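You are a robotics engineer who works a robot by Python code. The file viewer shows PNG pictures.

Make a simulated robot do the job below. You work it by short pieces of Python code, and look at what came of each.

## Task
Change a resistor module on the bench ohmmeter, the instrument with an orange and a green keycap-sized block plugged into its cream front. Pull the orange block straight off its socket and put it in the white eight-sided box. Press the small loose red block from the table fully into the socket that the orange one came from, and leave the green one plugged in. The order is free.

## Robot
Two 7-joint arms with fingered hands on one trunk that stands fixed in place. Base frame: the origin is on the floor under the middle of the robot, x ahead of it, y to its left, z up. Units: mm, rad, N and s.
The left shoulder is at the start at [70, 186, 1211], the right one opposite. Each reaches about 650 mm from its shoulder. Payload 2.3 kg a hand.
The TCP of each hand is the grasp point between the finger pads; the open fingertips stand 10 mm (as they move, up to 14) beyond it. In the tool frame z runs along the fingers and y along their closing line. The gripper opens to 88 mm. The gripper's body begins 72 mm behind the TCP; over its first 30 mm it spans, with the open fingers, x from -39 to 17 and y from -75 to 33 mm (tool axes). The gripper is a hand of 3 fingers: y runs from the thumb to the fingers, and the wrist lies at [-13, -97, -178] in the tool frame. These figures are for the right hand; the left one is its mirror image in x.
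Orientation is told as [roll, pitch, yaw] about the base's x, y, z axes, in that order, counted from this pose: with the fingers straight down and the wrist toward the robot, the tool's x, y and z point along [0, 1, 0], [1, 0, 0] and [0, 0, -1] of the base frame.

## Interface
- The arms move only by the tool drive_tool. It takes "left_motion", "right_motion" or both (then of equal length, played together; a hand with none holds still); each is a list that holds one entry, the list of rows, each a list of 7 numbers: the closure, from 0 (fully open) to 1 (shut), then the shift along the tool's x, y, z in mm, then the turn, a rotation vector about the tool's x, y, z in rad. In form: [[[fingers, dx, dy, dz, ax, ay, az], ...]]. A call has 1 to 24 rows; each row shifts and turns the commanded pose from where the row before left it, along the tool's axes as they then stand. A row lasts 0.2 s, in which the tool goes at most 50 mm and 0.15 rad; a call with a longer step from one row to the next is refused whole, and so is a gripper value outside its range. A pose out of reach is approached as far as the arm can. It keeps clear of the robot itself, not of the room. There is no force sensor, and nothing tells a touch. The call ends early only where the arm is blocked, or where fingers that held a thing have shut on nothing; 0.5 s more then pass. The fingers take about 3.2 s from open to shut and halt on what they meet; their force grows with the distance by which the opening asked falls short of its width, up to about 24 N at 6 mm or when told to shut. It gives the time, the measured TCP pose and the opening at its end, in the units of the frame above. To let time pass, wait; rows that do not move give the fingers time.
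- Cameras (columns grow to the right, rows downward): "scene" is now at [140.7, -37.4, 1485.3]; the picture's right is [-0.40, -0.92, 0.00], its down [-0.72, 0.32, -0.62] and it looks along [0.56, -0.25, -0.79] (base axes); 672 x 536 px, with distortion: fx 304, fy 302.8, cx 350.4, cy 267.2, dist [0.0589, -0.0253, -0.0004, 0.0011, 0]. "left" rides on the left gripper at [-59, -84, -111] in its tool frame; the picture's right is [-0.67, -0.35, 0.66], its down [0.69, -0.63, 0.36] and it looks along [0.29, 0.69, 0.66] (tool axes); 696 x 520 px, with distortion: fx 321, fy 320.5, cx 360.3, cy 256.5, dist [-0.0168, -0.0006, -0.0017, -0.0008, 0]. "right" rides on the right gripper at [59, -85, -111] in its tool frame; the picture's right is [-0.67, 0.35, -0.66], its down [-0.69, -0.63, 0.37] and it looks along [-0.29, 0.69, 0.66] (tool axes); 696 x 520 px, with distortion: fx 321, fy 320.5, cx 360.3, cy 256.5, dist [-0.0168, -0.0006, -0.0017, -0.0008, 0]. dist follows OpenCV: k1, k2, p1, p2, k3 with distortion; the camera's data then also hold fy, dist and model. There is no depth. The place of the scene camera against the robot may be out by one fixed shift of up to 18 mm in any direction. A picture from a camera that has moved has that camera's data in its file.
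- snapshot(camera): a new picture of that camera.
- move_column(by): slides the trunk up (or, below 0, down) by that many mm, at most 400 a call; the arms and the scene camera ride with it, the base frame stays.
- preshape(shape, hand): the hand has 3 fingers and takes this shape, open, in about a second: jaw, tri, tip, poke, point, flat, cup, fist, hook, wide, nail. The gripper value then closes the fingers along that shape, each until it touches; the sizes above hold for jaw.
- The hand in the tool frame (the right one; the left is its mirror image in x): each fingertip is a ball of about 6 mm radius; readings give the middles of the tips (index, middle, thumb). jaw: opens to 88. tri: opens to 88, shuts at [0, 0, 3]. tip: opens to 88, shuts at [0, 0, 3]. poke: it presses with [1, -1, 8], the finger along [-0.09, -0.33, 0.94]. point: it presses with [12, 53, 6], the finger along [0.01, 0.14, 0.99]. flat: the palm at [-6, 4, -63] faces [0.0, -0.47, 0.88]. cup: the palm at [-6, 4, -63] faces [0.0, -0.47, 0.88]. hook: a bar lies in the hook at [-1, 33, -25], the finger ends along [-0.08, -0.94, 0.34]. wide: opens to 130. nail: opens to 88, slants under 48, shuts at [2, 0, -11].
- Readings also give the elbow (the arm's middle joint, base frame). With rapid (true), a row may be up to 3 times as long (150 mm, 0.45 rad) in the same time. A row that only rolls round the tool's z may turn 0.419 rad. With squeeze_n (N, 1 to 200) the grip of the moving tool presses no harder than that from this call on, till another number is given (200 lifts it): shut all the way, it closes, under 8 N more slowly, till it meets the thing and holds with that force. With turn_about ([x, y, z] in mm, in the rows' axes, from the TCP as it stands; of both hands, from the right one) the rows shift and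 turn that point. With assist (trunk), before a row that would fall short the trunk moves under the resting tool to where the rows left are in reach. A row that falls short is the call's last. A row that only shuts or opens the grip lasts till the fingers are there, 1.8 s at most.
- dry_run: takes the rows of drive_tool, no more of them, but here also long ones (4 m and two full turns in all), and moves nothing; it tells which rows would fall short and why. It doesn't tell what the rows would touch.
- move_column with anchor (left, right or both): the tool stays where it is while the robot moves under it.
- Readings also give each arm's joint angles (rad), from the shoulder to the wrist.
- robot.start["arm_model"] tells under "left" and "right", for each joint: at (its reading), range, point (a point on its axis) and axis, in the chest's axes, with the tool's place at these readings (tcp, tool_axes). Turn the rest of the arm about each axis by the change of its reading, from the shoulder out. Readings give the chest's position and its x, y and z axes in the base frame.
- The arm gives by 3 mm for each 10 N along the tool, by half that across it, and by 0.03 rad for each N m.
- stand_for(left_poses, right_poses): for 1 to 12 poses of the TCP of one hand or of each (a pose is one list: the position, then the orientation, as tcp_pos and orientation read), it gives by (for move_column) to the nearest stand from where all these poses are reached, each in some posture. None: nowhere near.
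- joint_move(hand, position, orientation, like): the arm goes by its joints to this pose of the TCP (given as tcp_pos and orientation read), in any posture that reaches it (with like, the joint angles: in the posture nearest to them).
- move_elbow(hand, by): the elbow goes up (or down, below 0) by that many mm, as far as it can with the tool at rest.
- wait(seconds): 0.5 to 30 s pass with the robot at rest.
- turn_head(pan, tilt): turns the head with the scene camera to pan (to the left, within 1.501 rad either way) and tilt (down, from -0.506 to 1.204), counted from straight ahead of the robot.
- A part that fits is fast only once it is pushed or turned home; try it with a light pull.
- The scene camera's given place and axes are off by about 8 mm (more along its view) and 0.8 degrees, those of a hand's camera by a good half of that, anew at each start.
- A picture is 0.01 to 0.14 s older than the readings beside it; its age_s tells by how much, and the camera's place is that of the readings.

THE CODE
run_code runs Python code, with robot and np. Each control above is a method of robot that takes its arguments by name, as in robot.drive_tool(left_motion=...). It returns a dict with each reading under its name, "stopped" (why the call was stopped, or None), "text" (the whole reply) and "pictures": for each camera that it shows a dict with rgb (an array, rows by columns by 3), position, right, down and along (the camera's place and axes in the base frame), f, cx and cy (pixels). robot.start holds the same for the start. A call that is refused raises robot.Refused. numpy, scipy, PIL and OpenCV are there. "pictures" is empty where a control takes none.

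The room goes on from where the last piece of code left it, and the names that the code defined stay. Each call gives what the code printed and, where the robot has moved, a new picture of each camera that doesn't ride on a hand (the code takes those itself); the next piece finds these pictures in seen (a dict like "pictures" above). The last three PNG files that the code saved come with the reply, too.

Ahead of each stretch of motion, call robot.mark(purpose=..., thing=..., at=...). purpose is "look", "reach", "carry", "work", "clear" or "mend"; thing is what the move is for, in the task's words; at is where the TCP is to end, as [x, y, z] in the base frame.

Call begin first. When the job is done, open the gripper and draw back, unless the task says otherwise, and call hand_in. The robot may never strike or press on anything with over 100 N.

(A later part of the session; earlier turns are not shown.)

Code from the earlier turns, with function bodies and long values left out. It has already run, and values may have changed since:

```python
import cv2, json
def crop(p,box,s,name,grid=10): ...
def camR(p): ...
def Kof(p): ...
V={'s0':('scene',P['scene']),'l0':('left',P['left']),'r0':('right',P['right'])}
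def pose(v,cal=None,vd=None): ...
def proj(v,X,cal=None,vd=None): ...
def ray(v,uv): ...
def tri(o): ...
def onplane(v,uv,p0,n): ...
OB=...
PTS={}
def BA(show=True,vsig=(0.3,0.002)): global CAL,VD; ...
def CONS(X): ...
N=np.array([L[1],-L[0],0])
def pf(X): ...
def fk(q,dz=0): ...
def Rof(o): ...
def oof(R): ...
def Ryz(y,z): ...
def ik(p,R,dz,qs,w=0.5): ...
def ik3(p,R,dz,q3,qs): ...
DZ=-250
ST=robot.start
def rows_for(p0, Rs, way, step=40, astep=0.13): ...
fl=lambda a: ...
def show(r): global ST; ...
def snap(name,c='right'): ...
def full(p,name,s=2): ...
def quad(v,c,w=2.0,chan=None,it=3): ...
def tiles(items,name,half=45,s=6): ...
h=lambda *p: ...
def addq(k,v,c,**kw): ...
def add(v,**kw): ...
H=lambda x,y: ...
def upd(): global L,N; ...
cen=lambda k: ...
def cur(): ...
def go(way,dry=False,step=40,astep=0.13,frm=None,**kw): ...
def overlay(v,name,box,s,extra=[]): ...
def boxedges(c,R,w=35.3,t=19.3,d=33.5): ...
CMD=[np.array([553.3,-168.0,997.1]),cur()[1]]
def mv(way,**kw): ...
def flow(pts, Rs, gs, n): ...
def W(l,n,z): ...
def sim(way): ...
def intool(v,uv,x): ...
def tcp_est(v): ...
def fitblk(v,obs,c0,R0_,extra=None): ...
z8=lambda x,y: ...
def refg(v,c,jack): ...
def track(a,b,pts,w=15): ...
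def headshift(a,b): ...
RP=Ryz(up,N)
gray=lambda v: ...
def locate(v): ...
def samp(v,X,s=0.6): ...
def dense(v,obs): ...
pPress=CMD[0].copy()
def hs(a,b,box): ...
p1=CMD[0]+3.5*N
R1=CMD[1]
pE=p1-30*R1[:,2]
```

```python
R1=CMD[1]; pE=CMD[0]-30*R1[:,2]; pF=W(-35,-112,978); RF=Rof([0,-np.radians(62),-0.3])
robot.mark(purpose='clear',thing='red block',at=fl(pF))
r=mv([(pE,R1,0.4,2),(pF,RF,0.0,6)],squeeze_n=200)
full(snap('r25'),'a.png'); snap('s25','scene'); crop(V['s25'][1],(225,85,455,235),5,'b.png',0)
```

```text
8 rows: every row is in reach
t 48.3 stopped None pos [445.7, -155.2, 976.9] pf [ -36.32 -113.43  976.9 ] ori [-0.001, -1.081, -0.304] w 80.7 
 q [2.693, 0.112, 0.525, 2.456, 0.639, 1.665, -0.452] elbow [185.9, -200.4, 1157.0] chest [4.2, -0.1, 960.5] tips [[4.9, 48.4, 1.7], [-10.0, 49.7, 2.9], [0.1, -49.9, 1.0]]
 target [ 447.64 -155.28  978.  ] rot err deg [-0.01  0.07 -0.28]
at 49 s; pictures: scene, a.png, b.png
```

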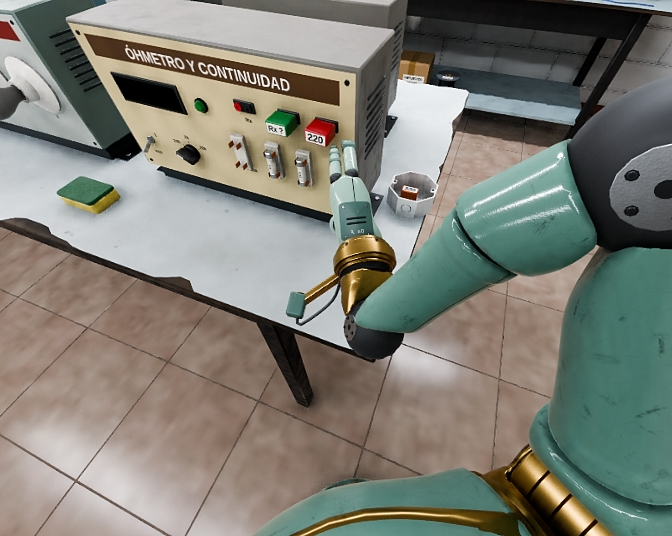

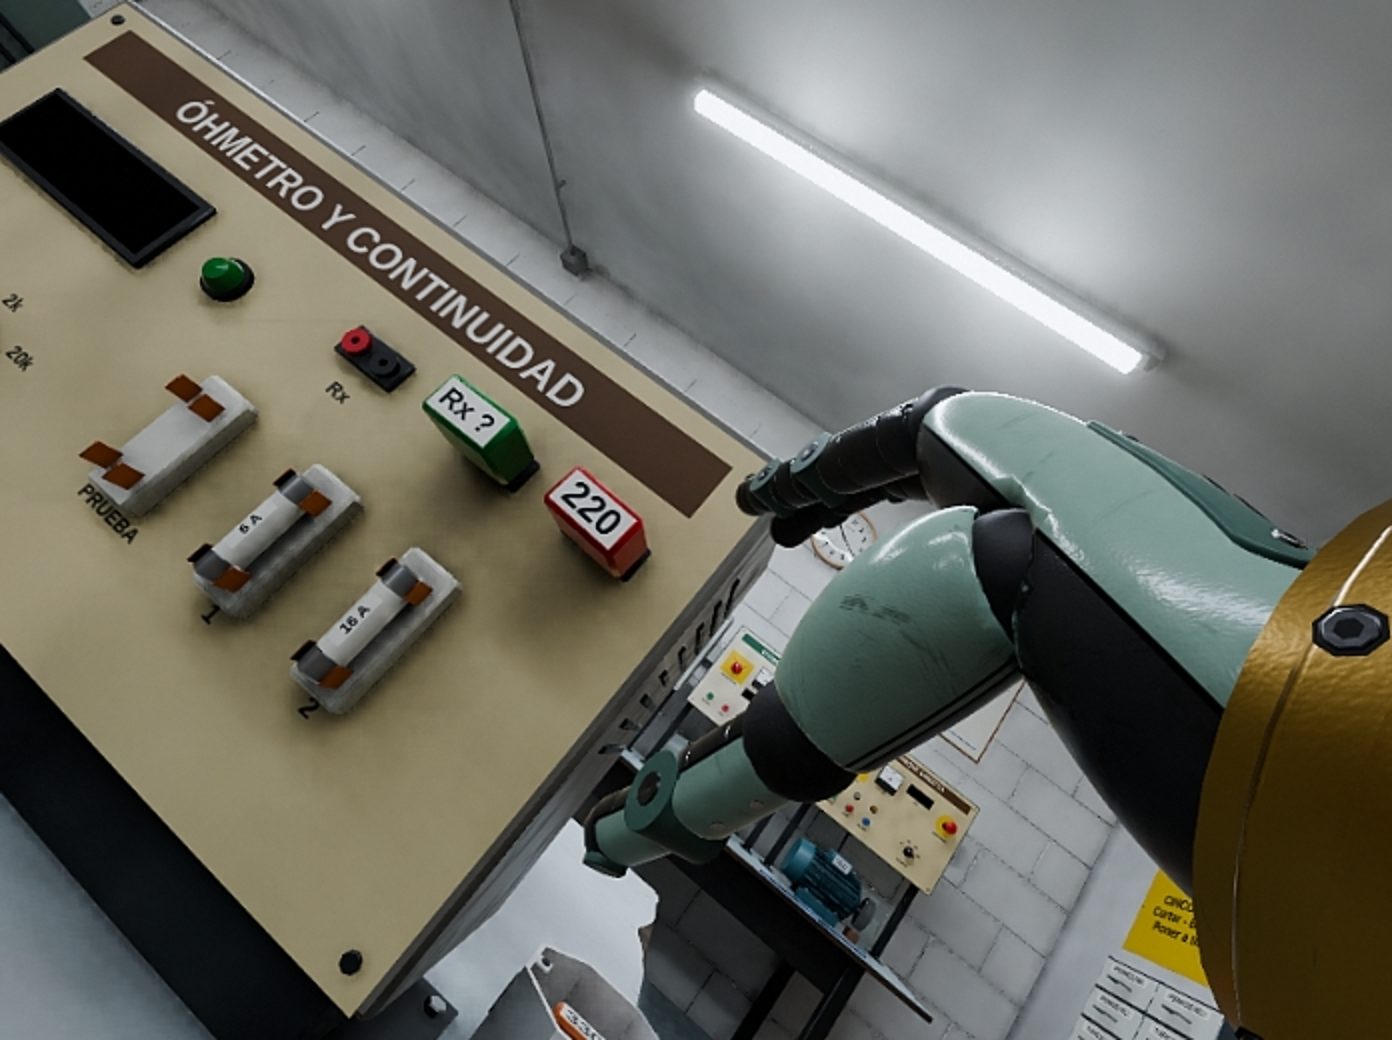

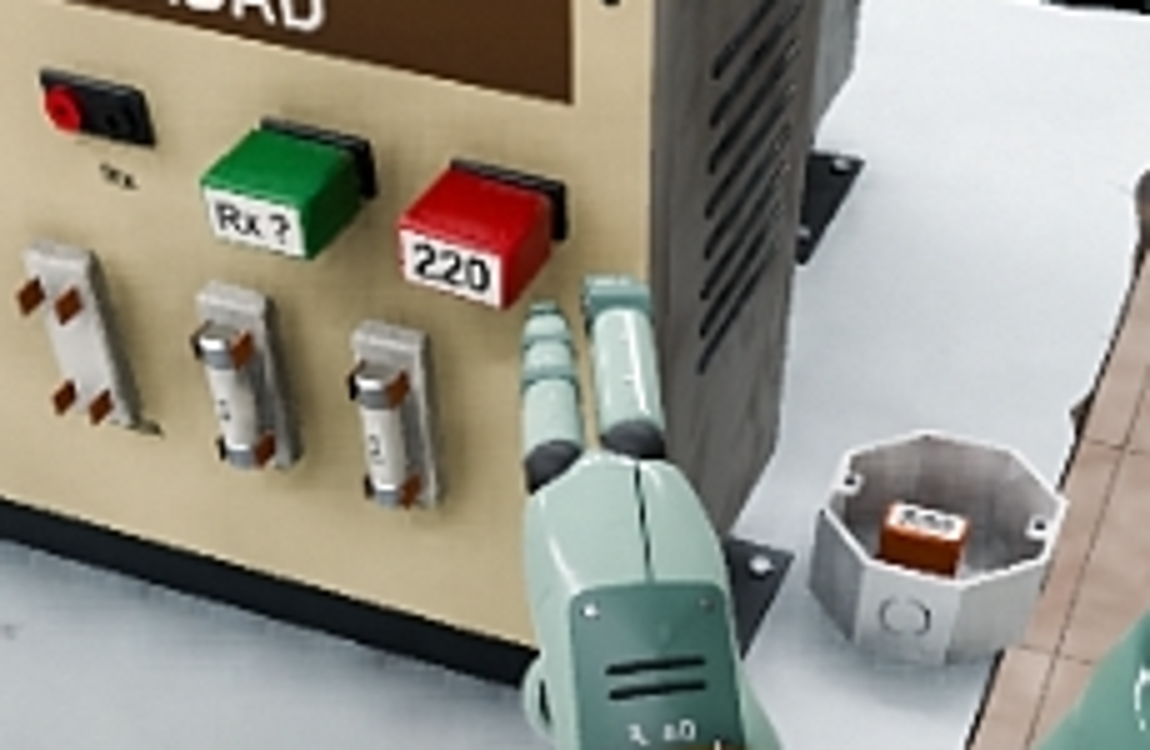

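```python
add('r25',jack=H(355.5,341.5),scrBR=H(350.5,961.5),scrTL=H(118,20),banTR=H(732,468),banBR=H(696,513),banTL=H(130,30),banBL=H(82,58))
it=[addq('g','r25',h((457,378),(509,421),(483,448),(429,404))),addq('g','s25',[OB[f'gL{i}']['s2'] for i in range(4)],w=1.2),
addq('f','r25',h((581,472),(638,521),(609,549),(552,499)),chan=2),addq('f','s25',[(304.3,130.3),(324.7,136),(324.7,146),(305.3,140.7)],w=1.2,chan=2)]
add('r24',fL0=(339.8,281),fL1=(393.6,315.8),fL2=(382.7,339),fL3=(324.3,302.5)); refg('r24',proj('r24',np.array([PTS[f'gL{i}'] for i in range(4)])),proj('r24',PTS['jack']))
BA(False,vsig=(0.6,0.002))
for k in 'ogf': print(k,pf(cen(k)),[pf(PTS[f'{k}L{i}']) for i in range(4)])
print(track('s3','s25',{'box':(405,209),'bolt':(376,197),'sponge':(88,196),'knob':(188,153),'toggle':(148,143),'green':(275,128),'fuse':(300,170)},10))
tiles(it,'a.png',30,7)
```

```text
o [ 33.02 -41.54 995.02] [array([  48.56,  -41.6 , 1002.71]), array([  17.49,  -41.95, 1002.9 ]), array([ 17.32, -41.32, 987.27]), array([ 48.72, -41.29, 987.2 ])]
g [ 98.12 -41.36 994.87] [array([ 113.56,  -41.37, 1002.56]), array([  82.24,  -42.2 , 1002.39]), array([ 82.64, -41.05, 987.2 ]), array([114.02, -40.81, 987.33])]
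f [ 33.19 -41.57 994.65] [array([  48.18,  -41.62, 1003.08]), array([  17.24,  -41.4 , 1001.29]), array([ 18.13, -41.73, 986.32]), array([ 49.23, -41.53, 987.92])]
{'box': array([-0.49,  1.32]), 'bolt': array([ 1.01, -0.06]), 'sponge': array([ 0.74, -0.02]), 'knob': array([0.34, 0.16]), 'toggle': array([0.41, 0.01]), 'green': array([0.04, 0.22]), 'fuse': array([0.2 , 0.02])}
at 49 s; pictures: a.png
```

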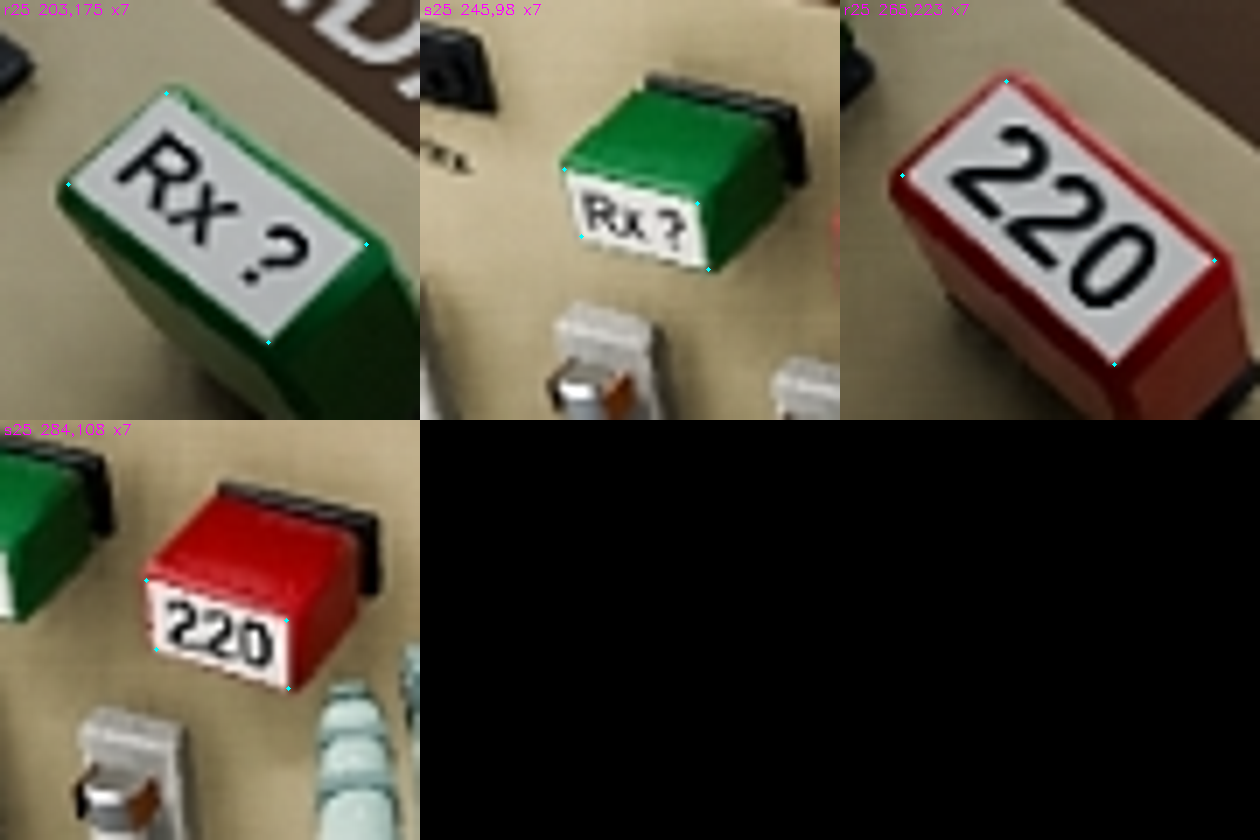

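Request:
hand_in()

```text
Handed in.
```

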